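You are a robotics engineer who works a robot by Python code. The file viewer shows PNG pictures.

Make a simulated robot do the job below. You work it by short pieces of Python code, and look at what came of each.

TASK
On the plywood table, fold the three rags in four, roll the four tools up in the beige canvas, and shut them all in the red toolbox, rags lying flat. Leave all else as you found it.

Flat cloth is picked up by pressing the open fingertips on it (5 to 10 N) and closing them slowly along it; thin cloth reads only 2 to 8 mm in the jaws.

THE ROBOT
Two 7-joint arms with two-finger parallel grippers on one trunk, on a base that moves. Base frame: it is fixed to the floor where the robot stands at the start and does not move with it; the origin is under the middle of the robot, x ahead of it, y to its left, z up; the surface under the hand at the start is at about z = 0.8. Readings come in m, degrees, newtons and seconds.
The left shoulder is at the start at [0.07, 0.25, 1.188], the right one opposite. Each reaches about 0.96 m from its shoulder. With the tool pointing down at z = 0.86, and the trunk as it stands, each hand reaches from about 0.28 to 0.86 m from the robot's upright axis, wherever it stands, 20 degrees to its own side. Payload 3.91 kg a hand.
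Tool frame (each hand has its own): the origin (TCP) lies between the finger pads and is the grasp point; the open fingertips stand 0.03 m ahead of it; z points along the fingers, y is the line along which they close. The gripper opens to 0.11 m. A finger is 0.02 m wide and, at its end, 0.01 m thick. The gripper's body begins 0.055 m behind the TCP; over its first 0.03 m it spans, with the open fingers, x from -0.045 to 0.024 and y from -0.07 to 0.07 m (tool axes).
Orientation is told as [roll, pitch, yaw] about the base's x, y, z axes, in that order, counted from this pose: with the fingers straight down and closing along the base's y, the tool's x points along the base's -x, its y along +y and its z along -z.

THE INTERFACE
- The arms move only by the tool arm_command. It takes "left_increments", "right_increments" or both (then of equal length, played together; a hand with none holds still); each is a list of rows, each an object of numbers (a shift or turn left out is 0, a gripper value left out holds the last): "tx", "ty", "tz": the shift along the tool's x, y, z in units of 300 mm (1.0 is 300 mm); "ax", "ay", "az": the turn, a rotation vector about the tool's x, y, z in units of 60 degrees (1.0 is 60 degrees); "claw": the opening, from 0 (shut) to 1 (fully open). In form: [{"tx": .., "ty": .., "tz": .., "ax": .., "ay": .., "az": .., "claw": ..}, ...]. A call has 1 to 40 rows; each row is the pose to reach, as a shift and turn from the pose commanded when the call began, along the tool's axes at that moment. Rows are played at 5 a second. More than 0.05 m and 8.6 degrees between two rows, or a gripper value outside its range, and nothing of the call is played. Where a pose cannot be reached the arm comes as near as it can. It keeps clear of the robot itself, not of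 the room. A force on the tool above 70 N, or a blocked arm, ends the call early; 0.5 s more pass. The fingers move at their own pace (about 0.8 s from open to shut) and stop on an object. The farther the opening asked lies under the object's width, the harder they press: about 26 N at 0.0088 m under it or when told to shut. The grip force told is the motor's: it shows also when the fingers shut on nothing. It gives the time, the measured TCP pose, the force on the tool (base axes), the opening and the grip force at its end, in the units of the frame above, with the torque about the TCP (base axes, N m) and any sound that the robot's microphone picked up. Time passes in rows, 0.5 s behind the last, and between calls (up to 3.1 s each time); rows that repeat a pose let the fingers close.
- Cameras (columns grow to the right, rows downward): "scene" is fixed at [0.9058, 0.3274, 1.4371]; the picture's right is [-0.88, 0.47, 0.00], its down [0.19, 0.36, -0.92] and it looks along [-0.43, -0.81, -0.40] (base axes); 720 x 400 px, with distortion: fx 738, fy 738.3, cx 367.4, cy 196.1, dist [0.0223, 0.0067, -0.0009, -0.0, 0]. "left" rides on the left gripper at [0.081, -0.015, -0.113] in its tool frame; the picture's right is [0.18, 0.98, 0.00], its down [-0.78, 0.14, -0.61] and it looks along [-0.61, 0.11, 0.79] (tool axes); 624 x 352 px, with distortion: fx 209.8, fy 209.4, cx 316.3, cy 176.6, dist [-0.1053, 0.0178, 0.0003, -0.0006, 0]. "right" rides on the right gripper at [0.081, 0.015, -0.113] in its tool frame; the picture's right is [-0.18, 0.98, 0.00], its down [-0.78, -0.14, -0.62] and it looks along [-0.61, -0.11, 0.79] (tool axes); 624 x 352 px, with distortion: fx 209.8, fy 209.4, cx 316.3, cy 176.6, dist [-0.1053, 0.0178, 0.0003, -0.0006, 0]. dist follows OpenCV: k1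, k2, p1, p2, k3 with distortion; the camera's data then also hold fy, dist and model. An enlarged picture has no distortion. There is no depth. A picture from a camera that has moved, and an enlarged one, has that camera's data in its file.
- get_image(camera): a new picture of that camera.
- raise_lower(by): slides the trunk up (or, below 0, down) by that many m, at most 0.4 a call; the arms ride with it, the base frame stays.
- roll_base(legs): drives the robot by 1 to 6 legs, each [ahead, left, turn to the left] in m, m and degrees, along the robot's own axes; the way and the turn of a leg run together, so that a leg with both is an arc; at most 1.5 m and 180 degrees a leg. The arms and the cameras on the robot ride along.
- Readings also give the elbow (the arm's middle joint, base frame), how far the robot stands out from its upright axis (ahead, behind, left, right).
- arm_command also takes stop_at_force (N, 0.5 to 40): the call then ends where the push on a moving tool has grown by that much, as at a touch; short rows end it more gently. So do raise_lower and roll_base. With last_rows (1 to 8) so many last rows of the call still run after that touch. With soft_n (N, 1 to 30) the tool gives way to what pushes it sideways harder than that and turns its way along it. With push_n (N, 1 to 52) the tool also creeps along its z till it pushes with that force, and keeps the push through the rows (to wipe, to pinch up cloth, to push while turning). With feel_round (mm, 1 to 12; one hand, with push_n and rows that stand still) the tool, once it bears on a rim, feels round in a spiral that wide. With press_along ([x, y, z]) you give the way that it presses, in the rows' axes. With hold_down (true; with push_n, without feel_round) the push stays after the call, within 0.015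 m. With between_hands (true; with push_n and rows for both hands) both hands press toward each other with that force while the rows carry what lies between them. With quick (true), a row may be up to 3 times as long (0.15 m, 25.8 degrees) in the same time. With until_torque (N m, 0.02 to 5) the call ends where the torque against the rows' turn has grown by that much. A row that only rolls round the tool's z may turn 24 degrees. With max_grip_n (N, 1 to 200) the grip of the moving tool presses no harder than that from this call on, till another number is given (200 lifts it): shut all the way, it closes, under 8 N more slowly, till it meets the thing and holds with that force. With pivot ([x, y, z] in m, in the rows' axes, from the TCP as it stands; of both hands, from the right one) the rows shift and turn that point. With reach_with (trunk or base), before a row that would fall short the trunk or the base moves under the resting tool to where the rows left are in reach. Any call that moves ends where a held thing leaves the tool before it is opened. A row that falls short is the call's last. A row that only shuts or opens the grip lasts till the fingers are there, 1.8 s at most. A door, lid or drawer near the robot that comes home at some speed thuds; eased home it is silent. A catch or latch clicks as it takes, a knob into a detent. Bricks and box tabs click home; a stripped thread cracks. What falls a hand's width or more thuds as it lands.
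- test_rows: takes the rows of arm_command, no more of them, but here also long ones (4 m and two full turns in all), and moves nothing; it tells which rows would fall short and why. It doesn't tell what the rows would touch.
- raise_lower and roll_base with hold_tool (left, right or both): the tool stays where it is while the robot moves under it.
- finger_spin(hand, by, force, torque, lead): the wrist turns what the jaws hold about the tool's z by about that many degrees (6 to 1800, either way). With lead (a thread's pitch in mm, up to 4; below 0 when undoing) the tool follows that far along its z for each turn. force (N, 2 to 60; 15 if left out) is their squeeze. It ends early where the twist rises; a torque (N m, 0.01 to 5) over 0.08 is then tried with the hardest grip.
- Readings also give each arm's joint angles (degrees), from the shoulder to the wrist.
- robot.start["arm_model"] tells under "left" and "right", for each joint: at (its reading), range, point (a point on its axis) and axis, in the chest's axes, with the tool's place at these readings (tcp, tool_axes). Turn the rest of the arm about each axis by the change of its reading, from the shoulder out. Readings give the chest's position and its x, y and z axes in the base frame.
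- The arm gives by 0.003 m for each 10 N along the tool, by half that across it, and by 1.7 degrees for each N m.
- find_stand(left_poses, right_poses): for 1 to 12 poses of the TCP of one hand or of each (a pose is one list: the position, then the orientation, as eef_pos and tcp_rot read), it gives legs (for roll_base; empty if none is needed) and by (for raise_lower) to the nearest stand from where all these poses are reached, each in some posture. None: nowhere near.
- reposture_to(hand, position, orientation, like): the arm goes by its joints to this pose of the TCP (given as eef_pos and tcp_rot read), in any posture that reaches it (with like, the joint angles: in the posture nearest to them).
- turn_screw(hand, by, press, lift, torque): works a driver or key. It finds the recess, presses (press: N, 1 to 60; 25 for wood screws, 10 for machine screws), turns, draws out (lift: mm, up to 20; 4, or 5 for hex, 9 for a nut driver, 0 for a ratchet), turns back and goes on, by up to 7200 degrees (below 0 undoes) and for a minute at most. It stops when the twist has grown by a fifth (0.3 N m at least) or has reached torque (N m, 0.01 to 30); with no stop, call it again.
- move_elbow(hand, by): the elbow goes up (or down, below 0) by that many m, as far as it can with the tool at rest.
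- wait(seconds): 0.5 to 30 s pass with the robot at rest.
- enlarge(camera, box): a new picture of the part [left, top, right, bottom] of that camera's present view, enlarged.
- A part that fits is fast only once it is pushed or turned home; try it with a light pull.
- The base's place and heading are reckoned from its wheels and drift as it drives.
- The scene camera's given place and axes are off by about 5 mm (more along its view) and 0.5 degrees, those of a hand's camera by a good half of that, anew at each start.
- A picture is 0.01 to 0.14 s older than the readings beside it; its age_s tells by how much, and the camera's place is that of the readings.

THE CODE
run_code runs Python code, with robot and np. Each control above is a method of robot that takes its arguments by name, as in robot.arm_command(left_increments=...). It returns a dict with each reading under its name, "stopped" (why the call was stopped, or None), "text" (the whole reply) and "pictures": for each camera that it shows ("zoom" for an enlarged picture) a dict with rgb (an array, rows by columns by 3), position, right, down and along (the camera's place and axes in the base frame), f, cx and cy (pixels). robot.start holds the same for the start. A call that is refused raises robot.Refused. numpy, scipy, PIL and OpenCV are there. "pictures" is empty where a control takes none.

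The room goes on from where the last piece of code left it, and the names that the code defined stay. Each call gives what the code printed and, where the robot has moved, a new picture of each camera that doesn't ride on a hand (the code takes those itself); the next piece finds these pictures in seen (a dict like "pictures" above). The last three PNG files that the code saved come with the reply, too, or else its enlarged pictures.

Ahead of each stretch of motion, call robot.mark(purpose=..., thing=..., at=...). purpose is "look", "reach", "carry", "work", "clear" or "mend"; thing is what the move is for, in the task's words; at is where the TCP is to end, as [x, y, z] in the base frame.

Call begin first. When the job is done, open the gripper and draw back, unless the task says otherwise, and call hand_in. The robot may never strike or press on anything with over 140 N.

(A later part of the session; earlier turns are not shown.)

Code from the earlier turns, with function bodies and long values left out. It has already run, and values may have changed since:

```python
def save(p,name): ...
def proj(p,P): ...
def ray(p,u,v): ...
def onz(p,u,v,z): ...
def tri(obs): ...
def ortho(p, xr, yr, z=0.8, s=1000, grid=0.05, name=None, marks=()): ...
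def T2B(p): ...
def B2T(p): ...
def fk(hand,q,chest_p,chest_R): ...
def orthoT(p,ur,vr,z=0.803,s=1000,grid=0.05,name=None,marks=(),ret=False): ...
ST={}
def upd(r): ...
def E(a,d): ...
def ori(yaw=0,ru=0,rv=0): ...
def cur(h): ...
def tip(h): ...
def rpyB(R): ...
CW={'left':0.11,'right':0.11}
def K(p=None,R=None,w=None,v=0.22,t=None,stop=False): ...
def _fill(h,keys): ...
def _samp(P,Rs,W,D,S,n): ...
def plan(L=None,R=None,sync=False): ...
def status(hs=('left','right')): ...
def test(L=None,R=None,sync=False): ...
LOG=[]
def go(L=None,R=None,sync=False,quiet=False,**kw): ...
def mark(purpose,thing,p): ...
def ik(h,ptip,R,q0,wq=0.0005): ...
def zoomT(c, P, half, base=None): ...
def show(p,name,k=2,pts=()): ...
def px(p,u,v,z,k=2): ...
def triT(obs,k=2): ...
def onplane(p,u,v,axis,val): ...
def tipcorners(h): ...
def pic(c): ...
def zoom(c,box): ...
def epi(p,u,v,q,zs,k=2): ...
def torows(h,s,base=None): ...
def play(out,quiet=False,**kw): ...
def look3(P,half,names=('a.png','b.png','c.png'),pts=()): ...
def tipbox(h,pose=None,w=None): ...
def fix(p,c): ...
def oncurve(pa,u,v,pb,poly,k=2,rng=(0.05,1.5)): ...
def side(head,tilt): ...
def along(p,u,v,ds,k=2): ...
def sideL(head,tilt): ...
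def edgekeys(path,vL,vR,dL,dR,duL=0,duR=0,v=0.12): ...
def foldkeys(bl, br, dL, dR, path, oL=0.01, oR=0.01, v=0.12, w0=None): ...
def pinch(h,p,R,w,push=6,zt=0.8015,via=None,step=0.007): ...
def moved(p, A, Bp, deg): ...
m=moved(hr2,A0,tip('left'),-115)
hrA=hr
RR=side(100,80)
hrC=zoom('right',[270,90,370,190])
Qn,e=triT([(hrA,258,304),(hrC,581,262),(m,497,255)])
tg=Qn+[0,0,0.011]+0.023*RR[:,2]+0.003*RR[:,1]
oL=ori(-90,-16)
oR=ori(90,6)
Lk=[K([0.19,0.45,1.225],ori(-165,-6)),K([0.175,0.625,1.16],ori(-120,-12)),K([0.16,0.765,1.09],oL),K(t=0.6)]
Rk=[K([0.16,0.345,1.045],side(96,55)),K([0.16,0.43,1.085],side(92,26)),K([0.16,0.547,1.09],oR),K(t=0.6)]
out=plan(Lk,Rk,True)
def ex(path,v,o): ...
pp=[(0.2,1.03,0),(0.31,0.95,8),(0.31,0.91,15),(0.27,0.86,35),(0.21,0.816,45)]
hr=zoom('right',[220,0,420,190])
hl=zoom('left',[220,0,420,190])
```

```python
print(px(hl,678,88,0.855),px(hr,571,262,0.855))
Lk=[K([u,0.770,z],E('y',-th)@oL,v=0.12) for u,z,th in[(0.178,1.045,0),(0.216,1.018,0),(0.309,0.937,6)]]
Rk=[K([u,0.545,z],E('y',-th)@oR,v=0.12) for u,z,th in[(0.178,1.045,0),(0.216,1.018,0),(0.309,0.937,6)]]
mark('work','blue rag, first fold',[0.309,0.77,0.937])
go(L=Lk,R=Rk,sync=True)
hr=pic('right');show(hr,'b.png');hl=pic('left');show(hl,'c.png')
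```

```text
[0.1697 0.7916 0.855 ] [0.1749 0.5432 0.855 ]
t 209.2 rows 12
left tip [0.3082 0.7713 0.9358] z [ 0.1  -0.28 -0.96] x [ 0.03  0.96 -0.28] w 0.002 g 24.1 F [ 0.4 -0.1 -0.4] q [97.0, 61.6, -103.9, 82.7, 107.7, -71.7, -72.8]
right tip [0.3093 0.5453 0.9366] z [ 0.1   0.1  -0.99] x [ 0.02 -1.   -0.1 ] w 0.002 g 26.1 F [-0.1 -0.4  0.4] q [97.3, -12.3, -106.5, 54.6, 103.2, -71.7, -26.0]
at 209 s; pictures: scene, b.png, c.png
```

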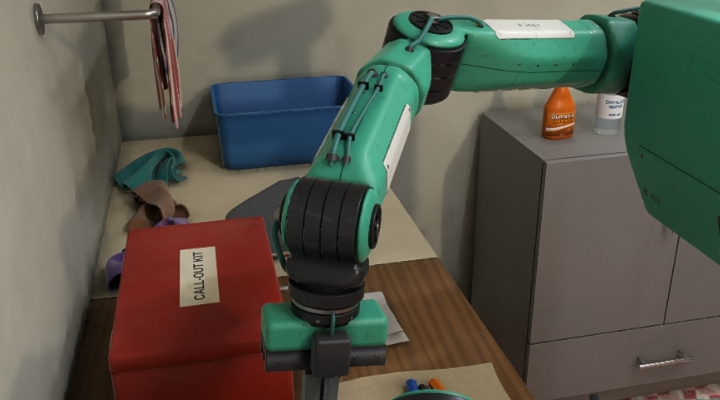

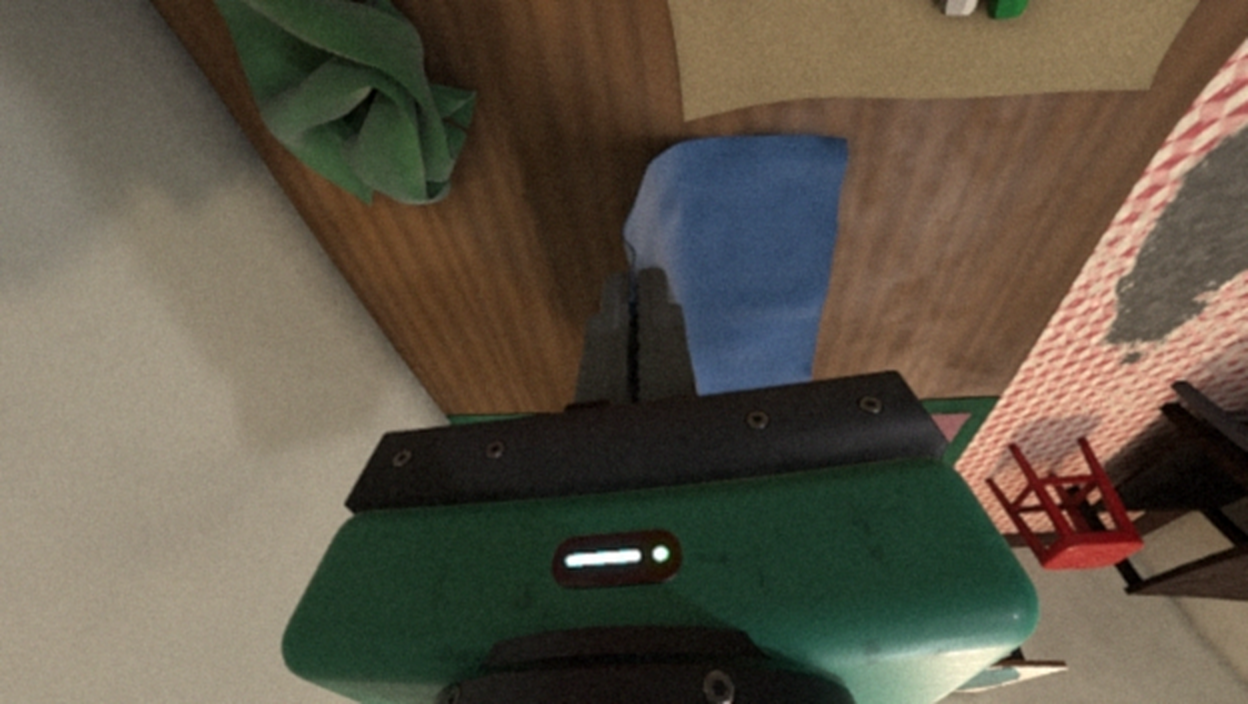

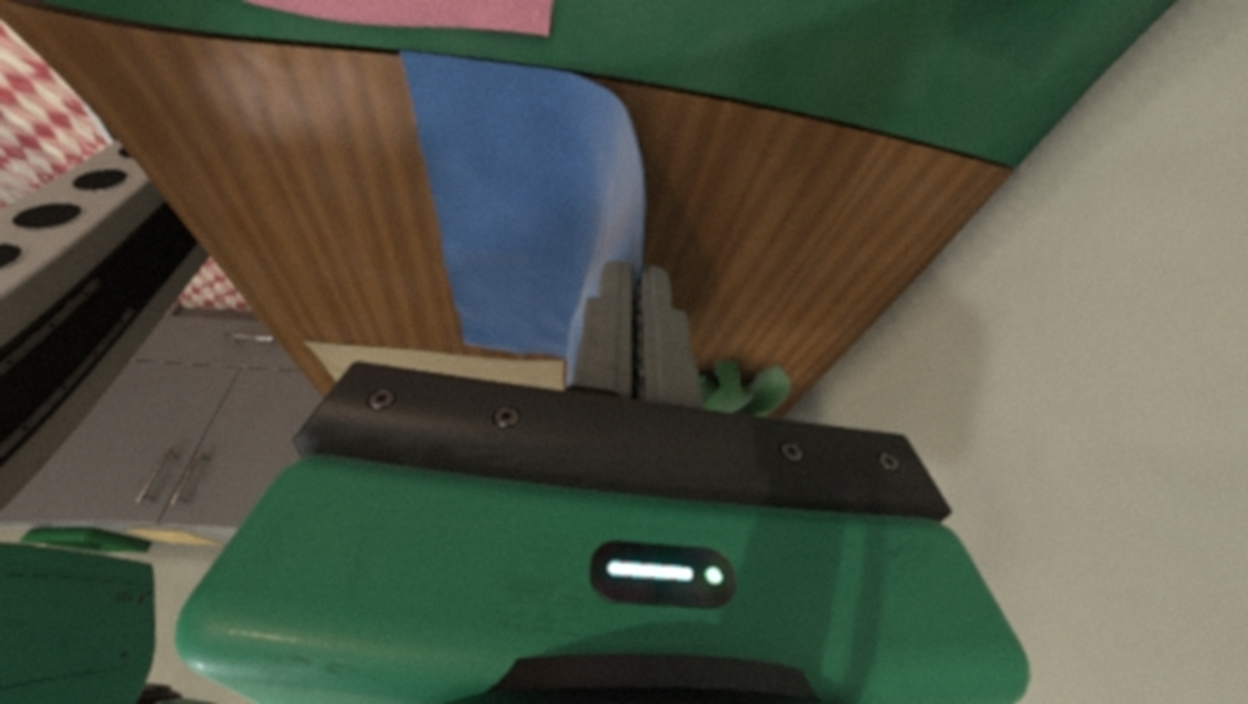

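```python
bl=px(hl,400,52,0.802);br=px(hr,848,140,0.802);print(bl,br,px(hl,464,343,0.802))
def foldback(bl,br,dL,dR,vl,vr,oL,oR):
    Lk=[];Rk=[];v0l,v0r=tip('left')[1],tip('right')[1]
    for i,(du,z,th) in enumerate([(0.103,0.905,15),(0.07,0.865,30),(0.03,0.835,42),(0.0,0.818,45)]):
        f=min(1,(i+1)/3)
        Lk.append(K([bl[0]+du+dL-0.008,v0l*(1-f)+vl*f,z],E('y',-th)@oL,v=0.12));Rk.append(K([br[0]+du+dR-0.008,v0r*(1-f)+vr*f,z],E('y',-th)@oR,v=0.12))
    return Lk,Rk
mid=(bl[1]-0.0226+br[1]+0.011)/2;print(mid,bl[1]-0.0226-br[1]-0.011)
Lk,Rk=foldback(bl,br,0.023,0.022,mid+0.1125,mid-0.1125,oL,oR)
mark('work','blue rag, first fold',Lk[-1]['p'])
go(L=Lk,R=Rk,sync=True)
hr=zoom('right',[170,40,450,200]);show(hr,'b.png');hl=zoom('left',[200,40,480,200]);show(hl,'c.png')
```

```text
[0.1875 0.7972 0.802 ] [0.1929 0.5416 0.802 ] [0.1885 0.5428 0.802 ]
0.663587445635677 0.22203573377573582
t 212.3 rows 9
left tip [0.203  0.7764 0.8187] z [ 0.68 -0.28 -0.68] x [ 0.2   0.96 -0.2 ] w 0.002 g 23.6 F [ 0.9 -1.  -0.1] q [78.0, 85.1, -111.2, 114.1, 42.6, -16.4, -36.3]
right tip [0.2066 0.553  0.8179] z [ 0.7   0.11 -0.71] x [ 0.07 -0.99 -0.08] w 0.002 g 26.0 F [-0.4 -0.6  0.4] q [86.5, -12.4, -117.6, 89.4, 39.1, -74.2, 28.9]
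at 213 s; pictures: scene, b.png, c.png
```

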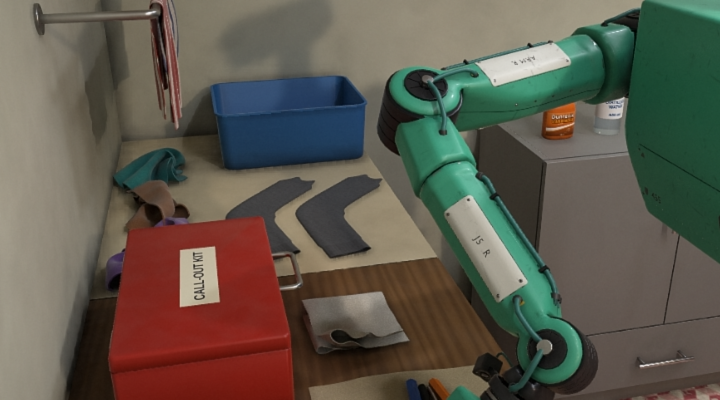

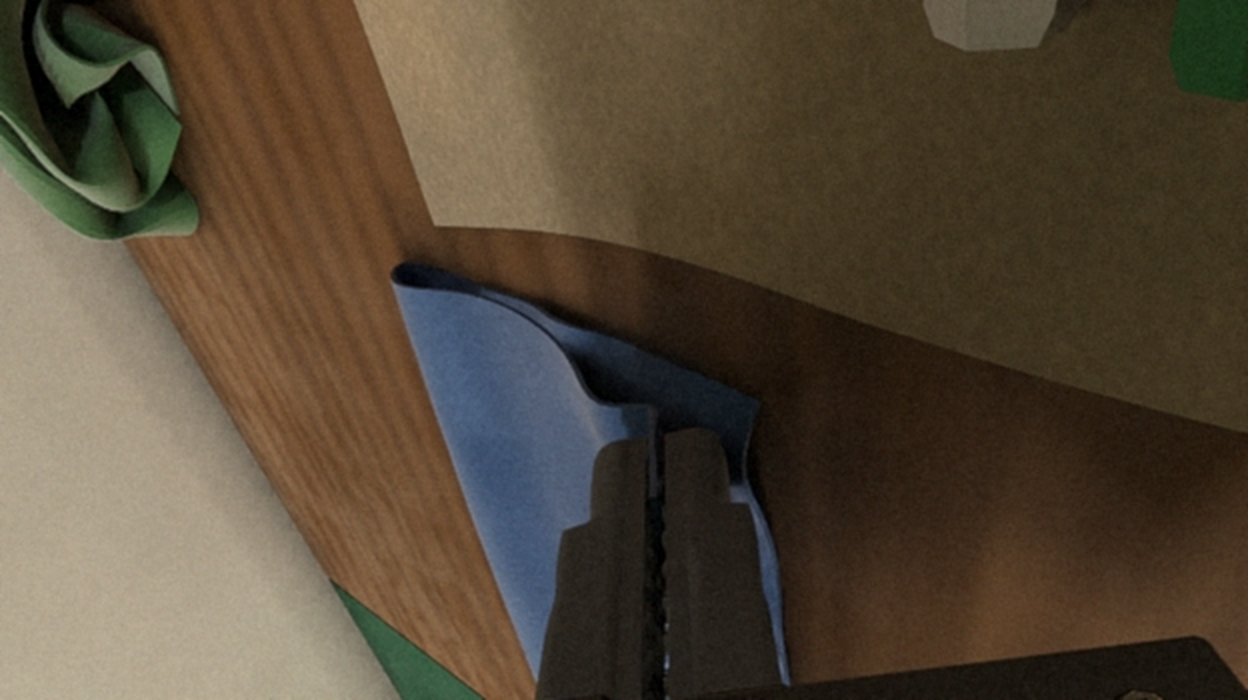

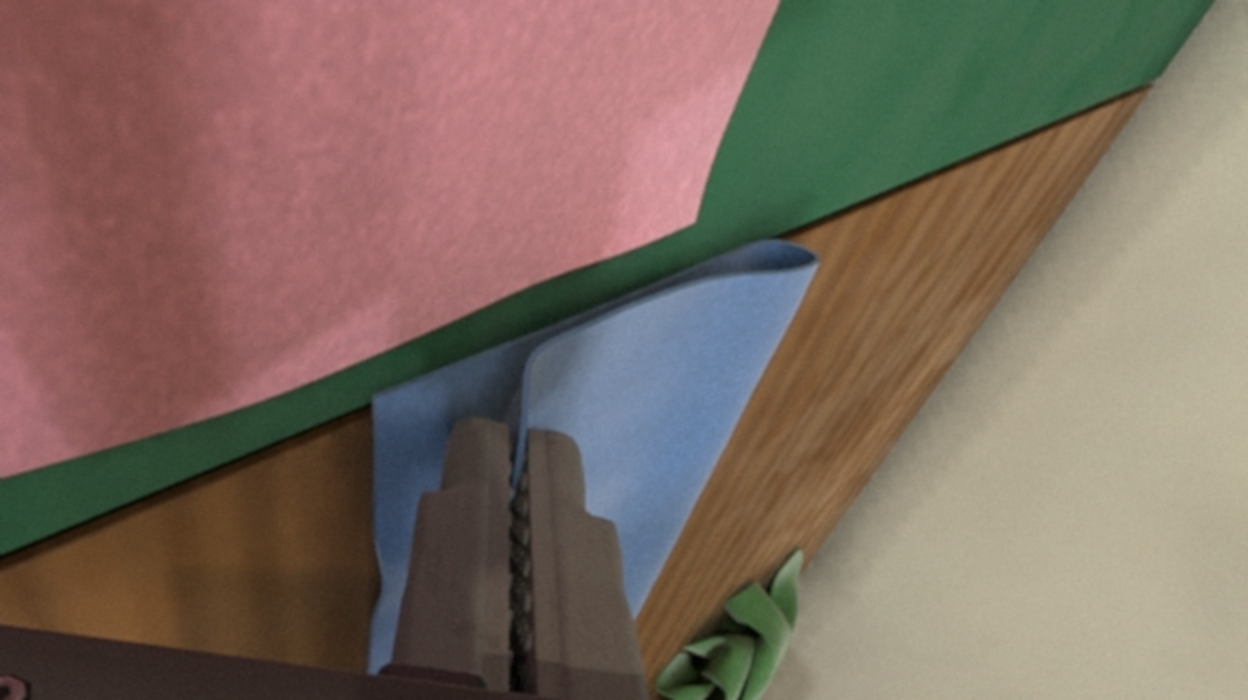

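```python
tl,tr=tip('left'),tip('right')
mark('clear','blue rag',[0.24,0.56,0.87])
go(L=[K(tl+[0,0,0.006],w=0.032,t=0.6,stop=True),K(tl+[-0.032,0,0.014],v=0.08)],R=[K(tr+[0,0,0.006],w=0.032,t=0.6,stop=True),K(tr+[-0.032,0,0.014],v=0.08)],sync=True,quiet=True)
Lk=[K(tl+[-0.035,-0.02,0.07],E('y',-25)@ori(-70,-8)),K([0.21,0.68,0.90],ori(-30)),K([0.24,0.565,0.875],ori(0),w=0.036)]
Rk=[K(tr+[-0.04,-0.04,0.08],E('y',-25)@ori(88,12)),K([0.14,0.30,0.96],side(85,40)),K([0.125,0.13,1.0],side(80,68),w=0.04)]
test(L=Lk,R=Rk,sync=True);go(L=Lk,R=Rk,sync=True)
hl=pic('left');orthoT([hl,zoomT('left',[0.25,0.66,0.805],0.14,hl)],(0.14,0.4),(0.48,0.84),s=3300,z=0.804,name='b.png',grid=0.025)
```

```text
18 rows: every row is in reach
t 219.0 rows 18
left tip [0.2404 0.5635 0.8743] z [-0.    0.01 -1.  ] x [-1.    0.01  0.  ] w 0.0357 g 0.0 F [-0.5  0.2  0.1] q [87.6, 43.9, -98.4, 100.8, 86.1, -80.5, 57.6]
right tip [0.1222 0.1305 0.9991] z [ 0.17  0.91 -0.37] x [-0.06 -0.37 -0.93] w 0.0365 g 0.1 F [-0.3  0.   0.2] q [63.0, 80.8, -76.0, 121.5, 145.8, -39.9, -77.3]
at 219 s; pictures: scene, b.png
```

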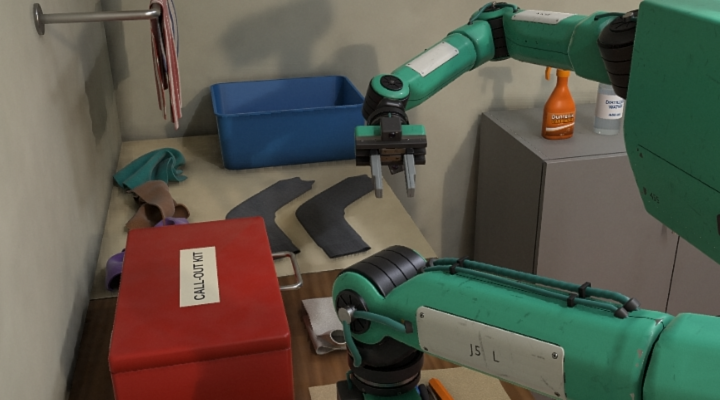

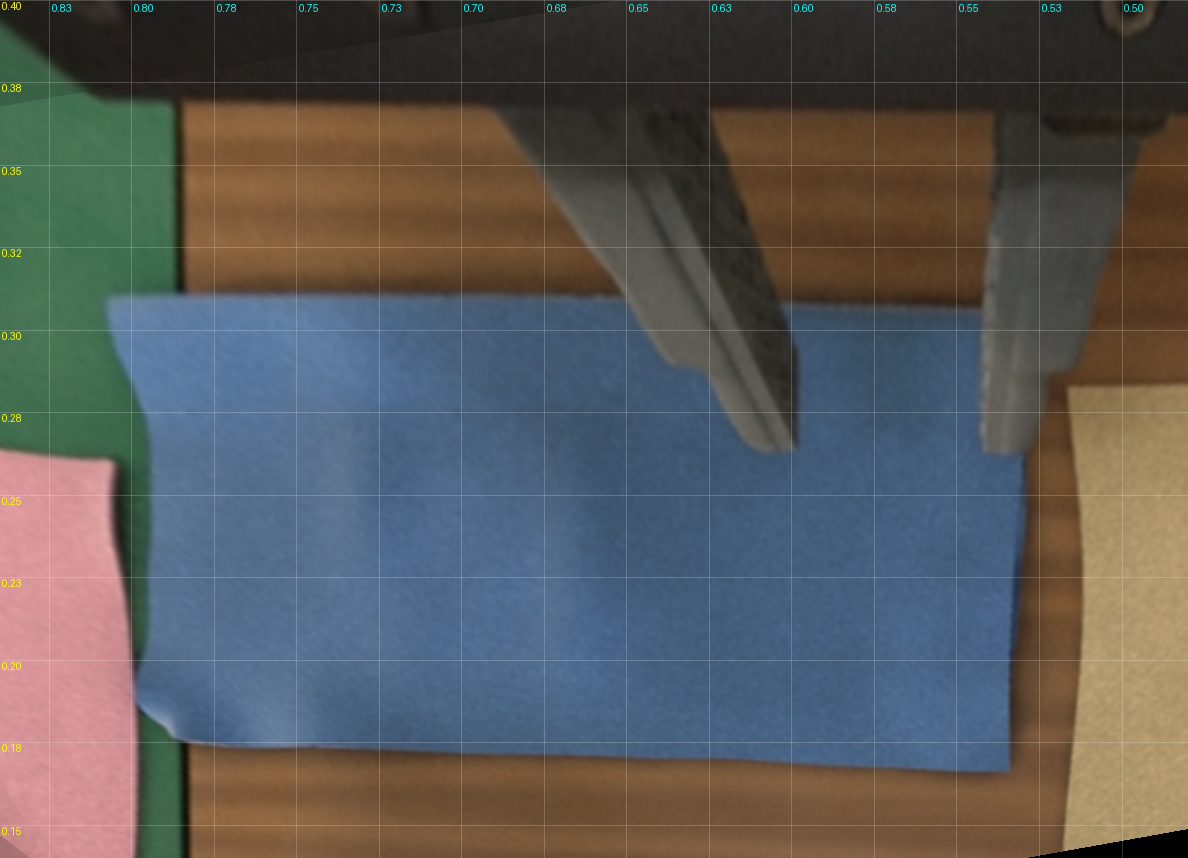

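```python
mark('reach','blue rag, right end',[0.238,0.545,0.802])
pinch('left',[0.238,0.5445],ori(0,5),0.036,zt=0.803,push=5)
show(zoom('left',[230,70,400,200]),'a.png')
```

```text
STOPPED: stopped in row 4 (left hand): the force on the tool changed by as much as was asked; the commanded pose now lies on the row's line, as far along as th
touch [0.2381 0.5442 0.8013]
t 232.9 None
left tip [0.2381 0.5433 0.8024] z [-0.    0.08 -1.  ] x [-1. -0.  0.] w 0.008 g 9.5 F [-0.7 -0.6  4.8] q [82.5, 37.9, -102.3, 97.1, 79.3, -78.1, 62.1]
at 233 s; pictures: scene, a.png
```

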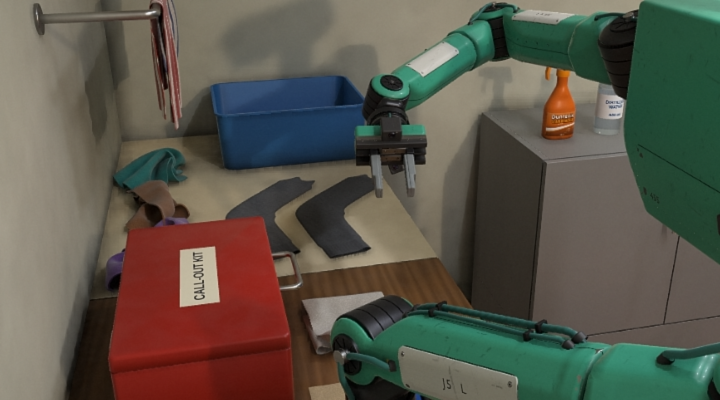

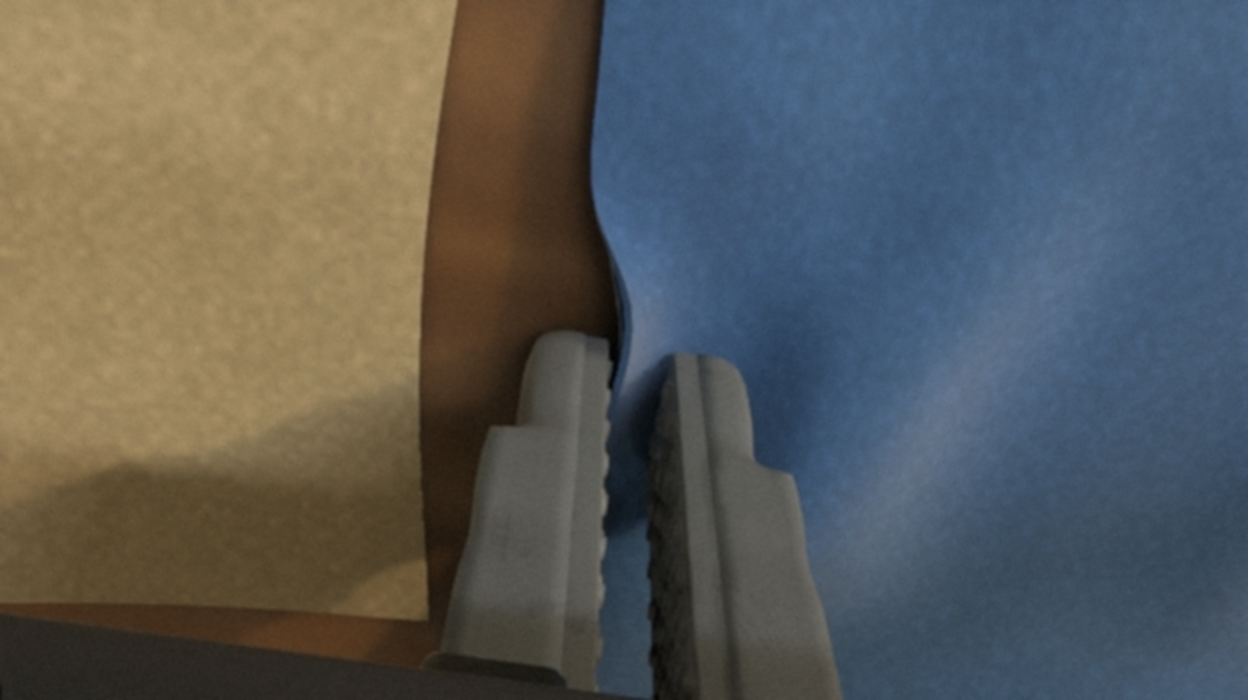

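```python
mark('mend','blue rag, right end',[0.238,0.556,0.802])
go(L=[K([0.238,0.544,0.812],w=0.014,t=0.4),K([0.238,0.553,0.813],ori(0,2),w=0.04,t=0.6)])
z=zoom('left',[230,70,400,200]);show(z,'a.png',pts=[[0.238,v,0.804] for v in(0.53,0.54,0.55,0.56,0.57)])
```

```text
t 234.3 rows 5
left tip [0.2374 0.5541 0.8108] z [-0.    0.04 -1.  ] x [-1.   -0.01  0.  ] w 0.04 g 0.1 F [-0.   0.1  0.2] q [82.5, 40.7, -101.0, 98.2, 80.7, -77.2, 60.2]
at 234 s; pictures: scene, a.png
```

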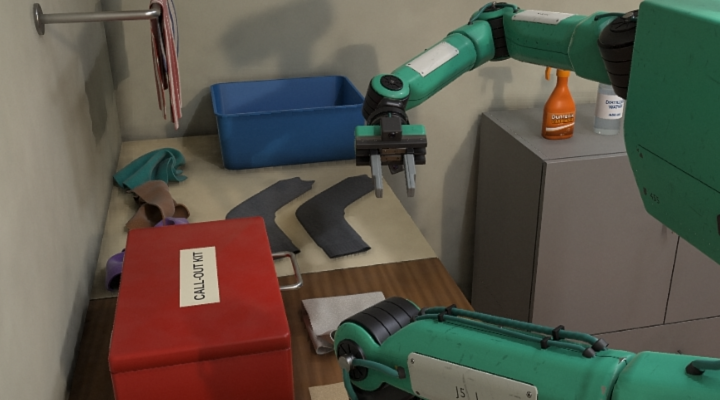

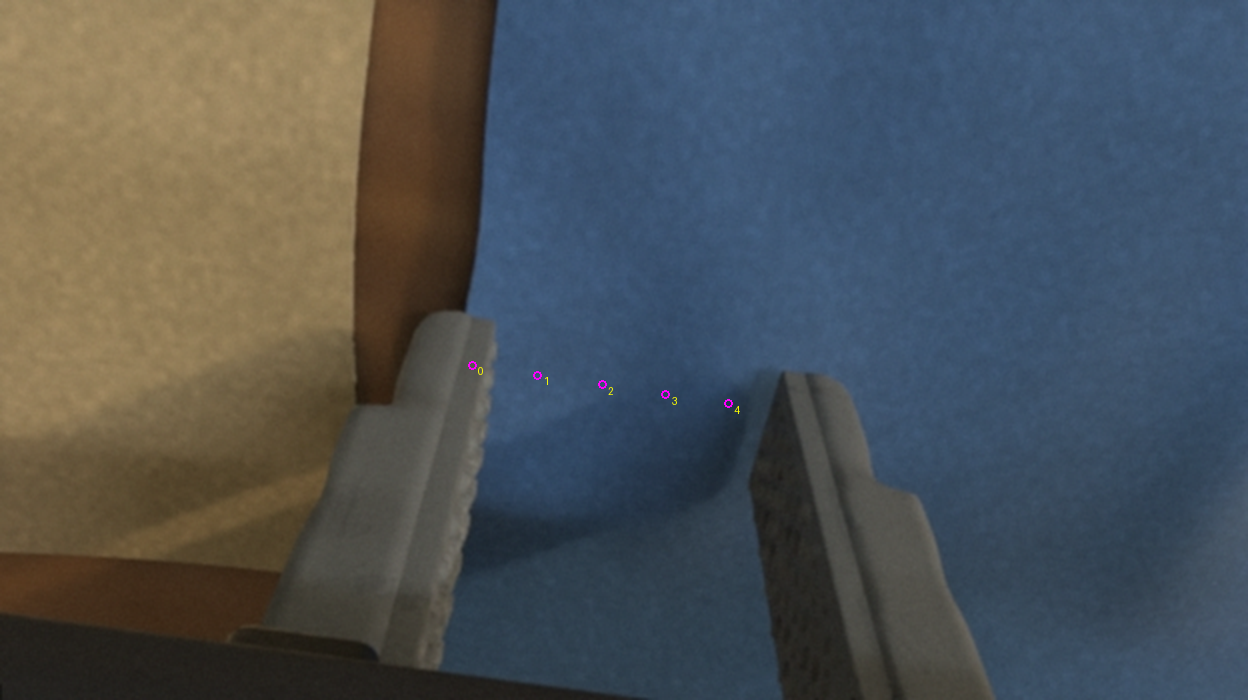

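```python
def pinch2(h,p,R,push=7,zt=0.803,step=0.007):
    kw=lambda k:{('L' if h=='left' else 'R'):k}
    r=go(**kw([K([p[0],p[1],zt-0.007],R,t=0.8)]),stop_at_force=2.5,quiet=True);print('touch',tip(h))
    w=CW[h];ws=[w]+list(np.arange(w-step,0.0119,-step))+[0,0]
    r=upd(robot.arm_command(**{h+'_increments':[dict(claw=float(x/0.11)) for x in ws]},push_n=push));LOG.append(r['text']);CW[h]=0.0
    print('t',ST['time'],r['stopped']);status([h])
pinch2('left',[0.2375,0.556],ori(0,0),push=6)
show(zoom('left',[230,70,400,200]),'a.png')
```

```text
STOPPED: stopped in row 4 (left hand): the force on the tool changed by as much as was asked; the commanded pose now lies on the row's line, as far along as th
touch [0.2378 0.5548 0.8023]
t 242.2 None
left tip [0.2381 0.5544 0.8014] z [ 0.  0. -1.] x [-1.  0. -0.] w 0.003 g 4.1 F [ 0.9 -0.1  5.9] q [81.0, 41.5, -100.3, 97.8, 80.6, -74.9, 58.4]
at 242 s; pictures: scene, a.png
```

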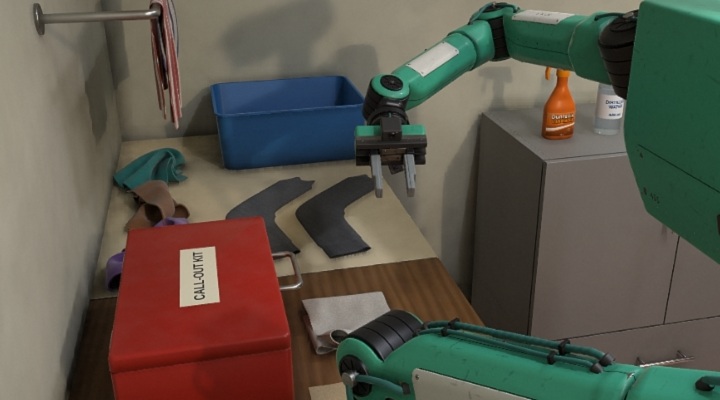

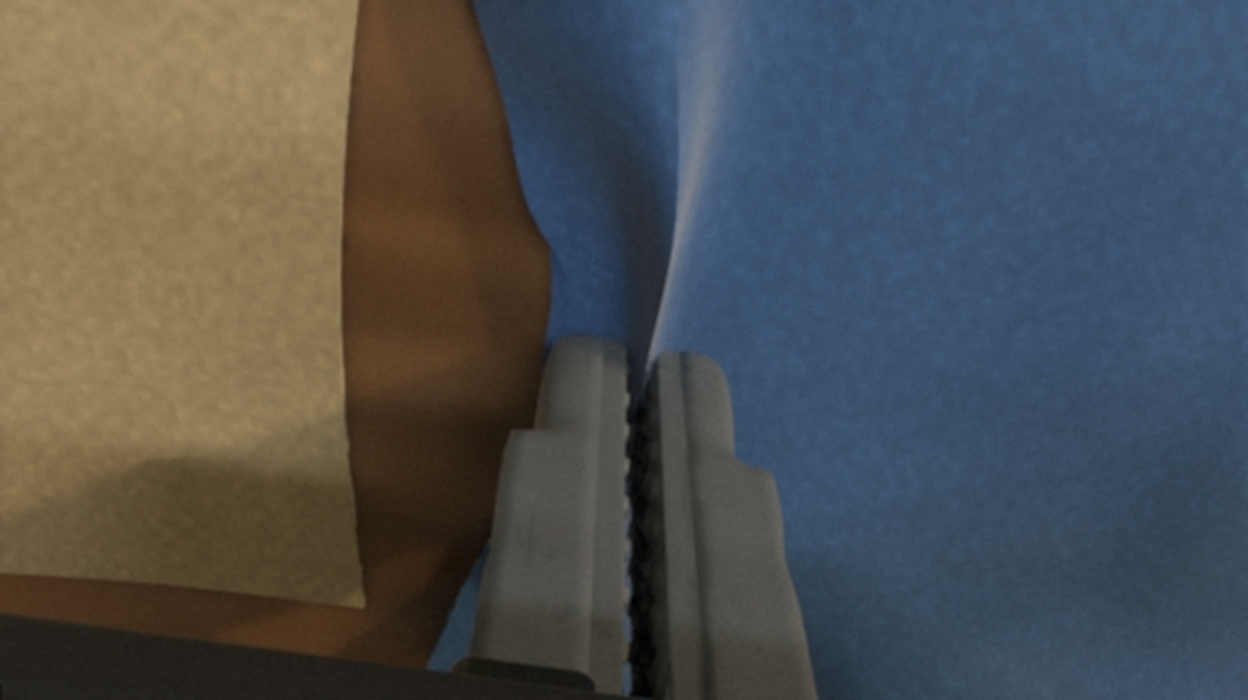

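```python
mark('work','blue rag, second fold',[0.245,0.76,0.82])
go(L=[K([0.238,0.555,0.806],w=0.0,t=0.6),K([0.238,0.562,0.83],v=0.08),K([0.238,0.585,0.862],ori(0,-6),v=0.1)])
show(zoom('left',[200,20,440,200]),'a.png');show(zoomT('right',[0.24,0.58,0.83],0.09),'b.png')
```

```text
t 244.3 rows 8
left tip [0.2375 0.5858 0.8599] z [-0.  -0.1 -1. ] x [-1. -0.  0.] w 0.0027 g 3.4 F [ 0.2 -0.3 -0.3] q [83.6, 49.1, -95.3, 101.0, 87.4, -76.3, 52.4]
at 244 s; pictures: scene, a.png, b.png
```

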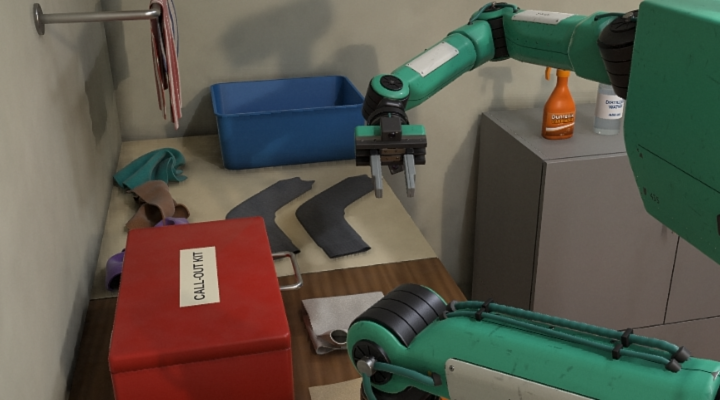

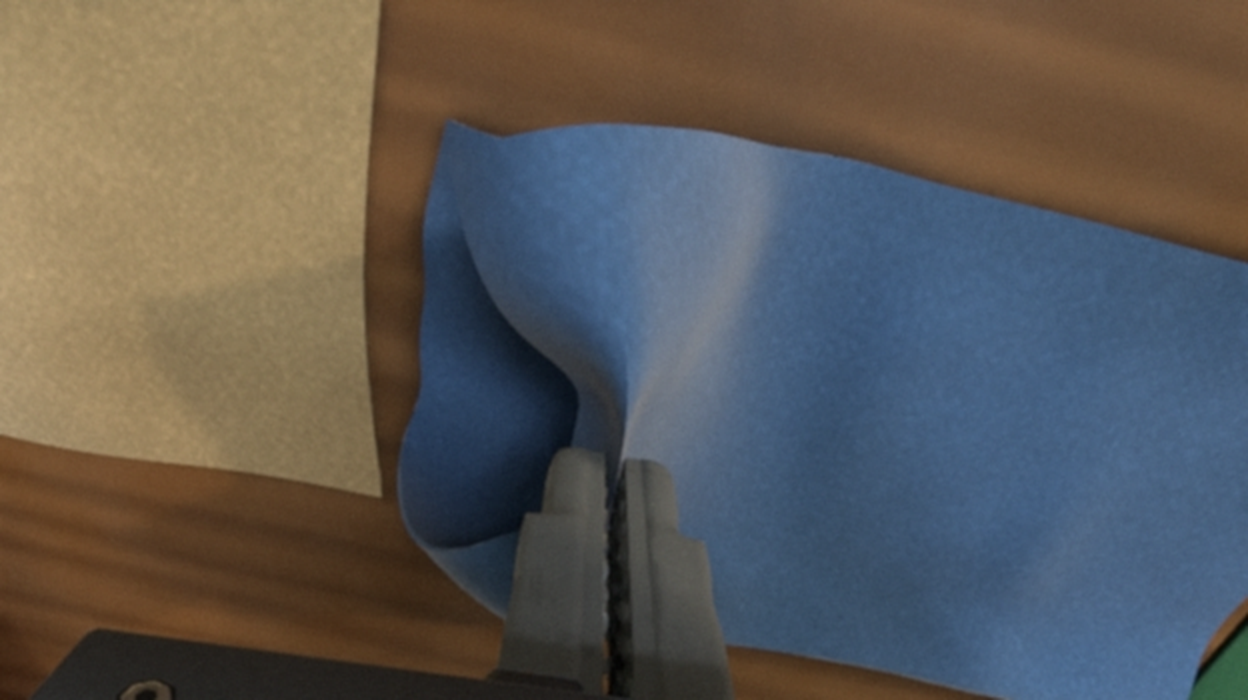

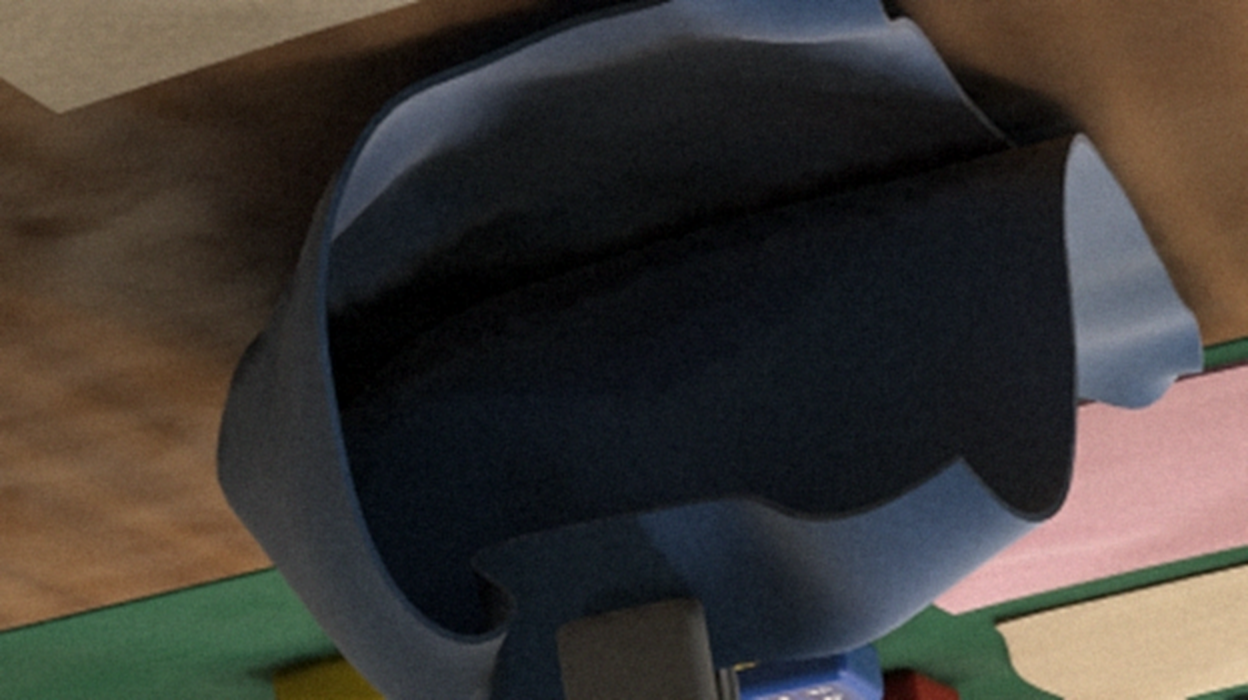

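```python
mark('mend','blue rag, both layers of the right end',[0.242,0.553,0.803])
go(L=[K([0.243,0.562,0.828],ori(0,0),v=0.1),K([0.245,0.554,0.8045],v=0.07,stop=True),K(w=0.042,t=0.8,stop=True),K([0.243,0.55,0.825],v=0.08)])
hl=pic('left');z=zoom('left',[200,20,440,200]);show(z,'a.png')
orthoT([hl,z],(0.14,0.34),(0.48,0.82),s=3500,z=0.803,name='b.png',grid=0.02)
```

```text
t 247.3 rows 11
left tip [0.2434 0.5499 0.8248] z [ 0.  0. -1.] x [-1. -0. -0.] w 0.0418 g 0.0 F [ 0.1  0.1 -0.3] q [82.3, 41.4, -98.4, 98.1, 81.9, -77.2, 58.5]
at 247 s; pictures: scene, a.png, b.png
```

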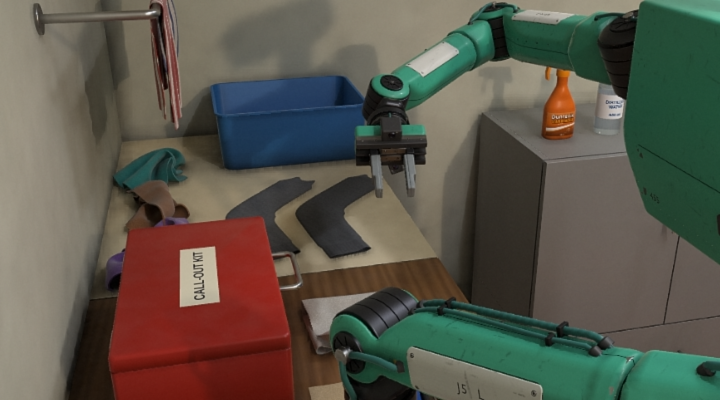

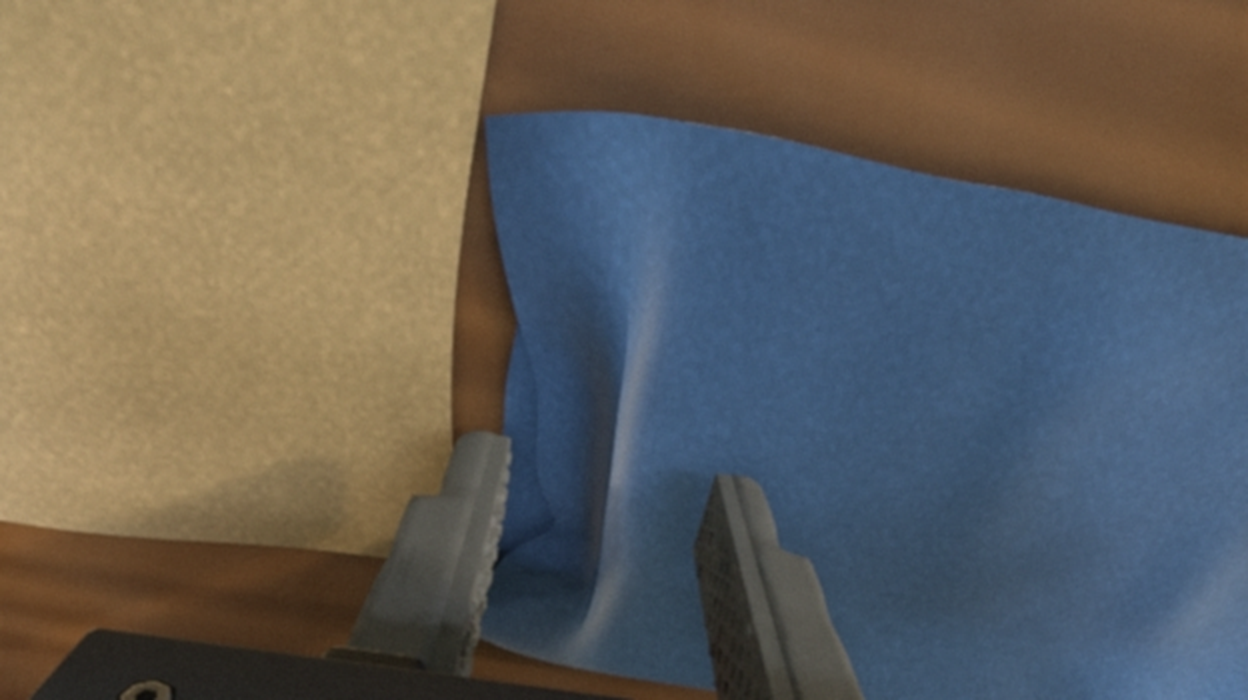

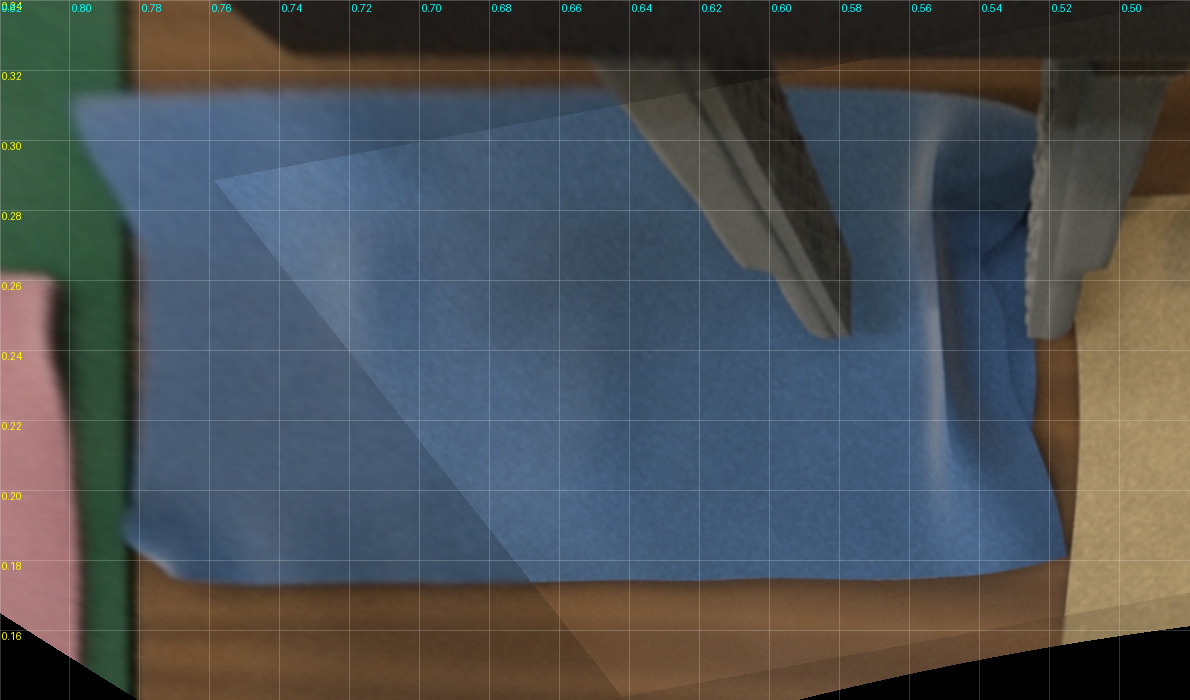

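```python
go(L=[K([0.241,0.5365,0.817],ori(0,3.5),w=0.027,t=0.6)],quiet=True)
go(L=[K([0.241,0.5365,0.796],t=1.0)],stop_at_force=3)
z=zoom('left',[230,70,400,200]);show(z,'a.png');show(zoomT('right',[0.24,0.54,0.81],0.06),'b.png')
```

```text
STOPPED: stopped in row 4 (left hand): the force on the tool changed by as much as was asked; the commanded pose now lies on the row's line, as far along as th
t 249.7 rows 5
left tip [0.2412 0.5357 0.8087] z [-0.    0.05 -1.  ] x [-1. -0.  0.] w 0.0267 g 0.2 F [-0.1  0.2 -0.1] q [82.2, 37.9, -100.6, 96.9, 80.2, -78.2, 61.4]
at 250 s; pictures: scene, a.png, b.png
```

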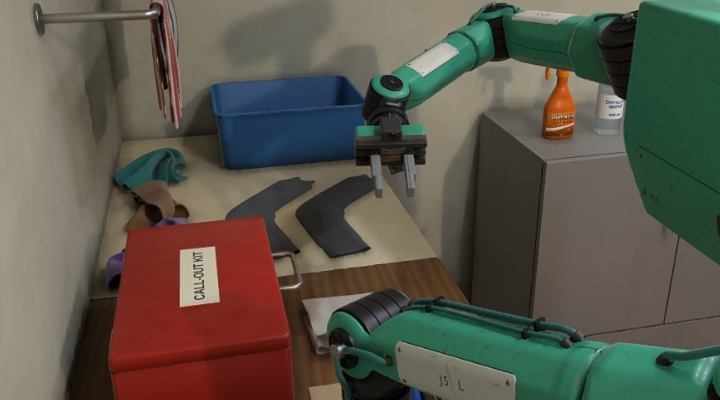

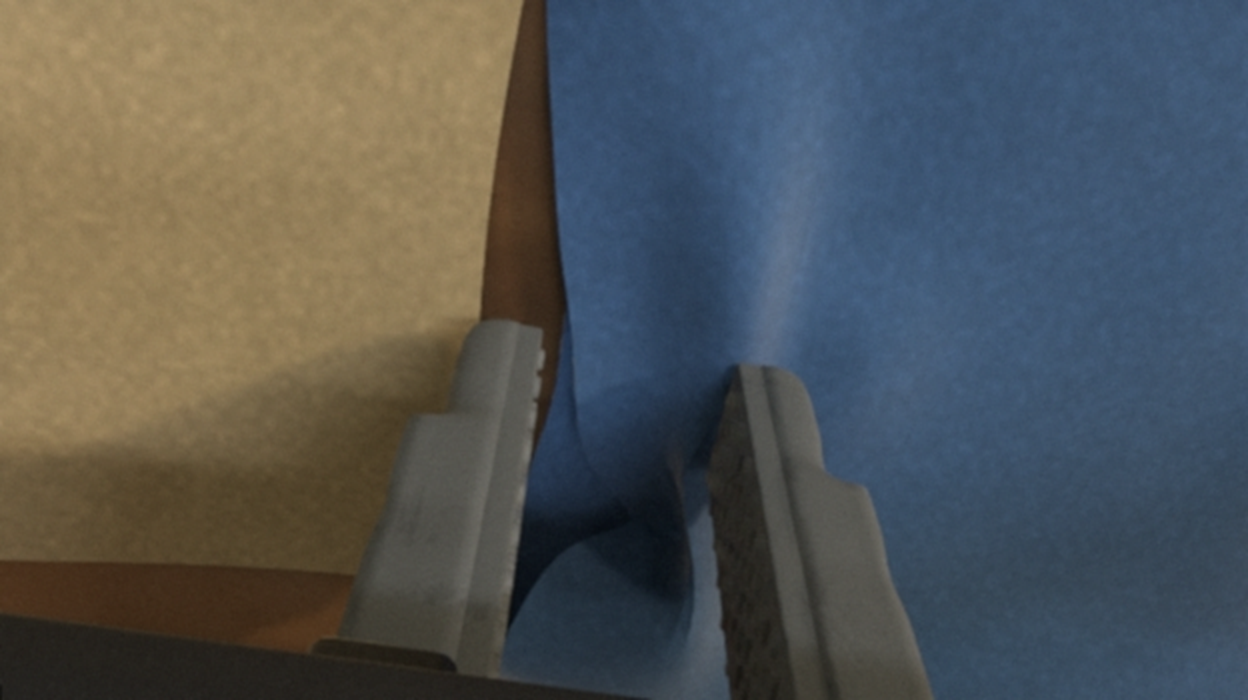

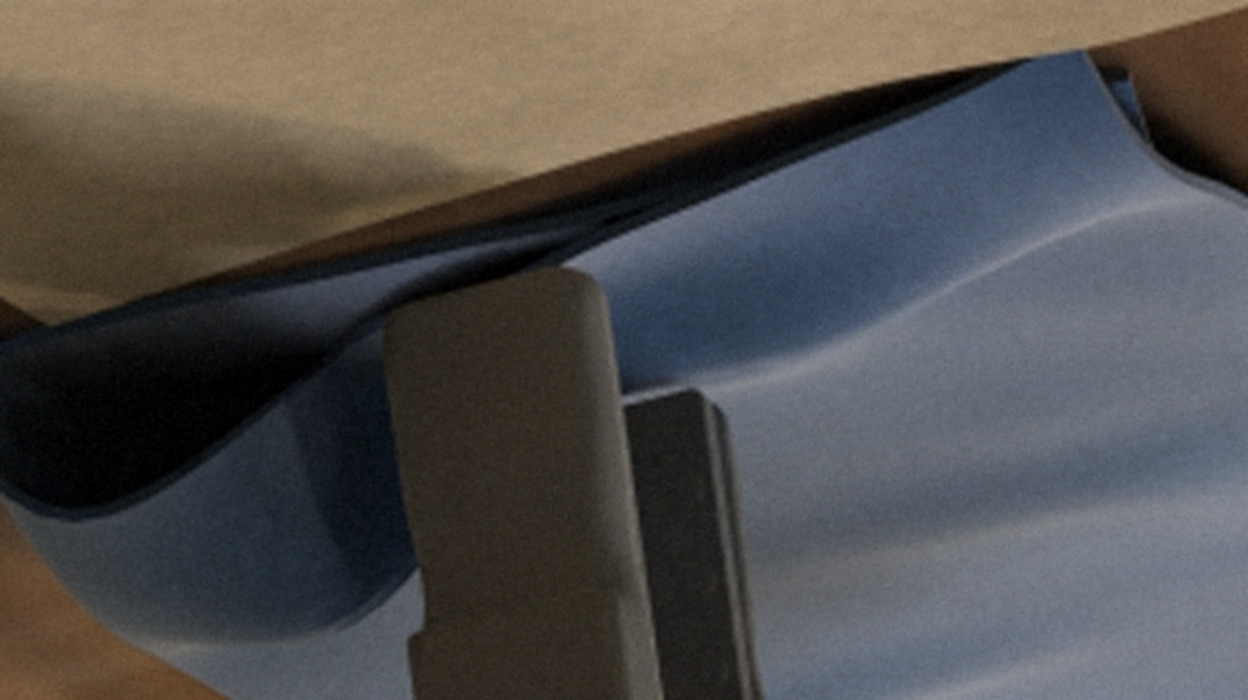

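```python
r=upd(robot.arm_command(left_increments=[dict(claw=CW['left']/0.11)]*5,push_n=5));print(r['stopped']);status(['left'])
z=zoom('left',[230,70,400,200]);show(z,'a.png');show(zoomT('right',[0.24,0.54,0.81],0.06),'b.png')
```

```text
None
left tip [0.2413 0.5358 0.8017] z [-0.    0.05 -1.  ] x [-1. -0.  0.] w 0.0265 g 0.0 F [-0.4  0.9  3.9] q [81.5, 37.7, -100.7, 96.5, 79.6, -77.5, 61.3]
at 251 s; pictures: scene, a.png, b.png
```

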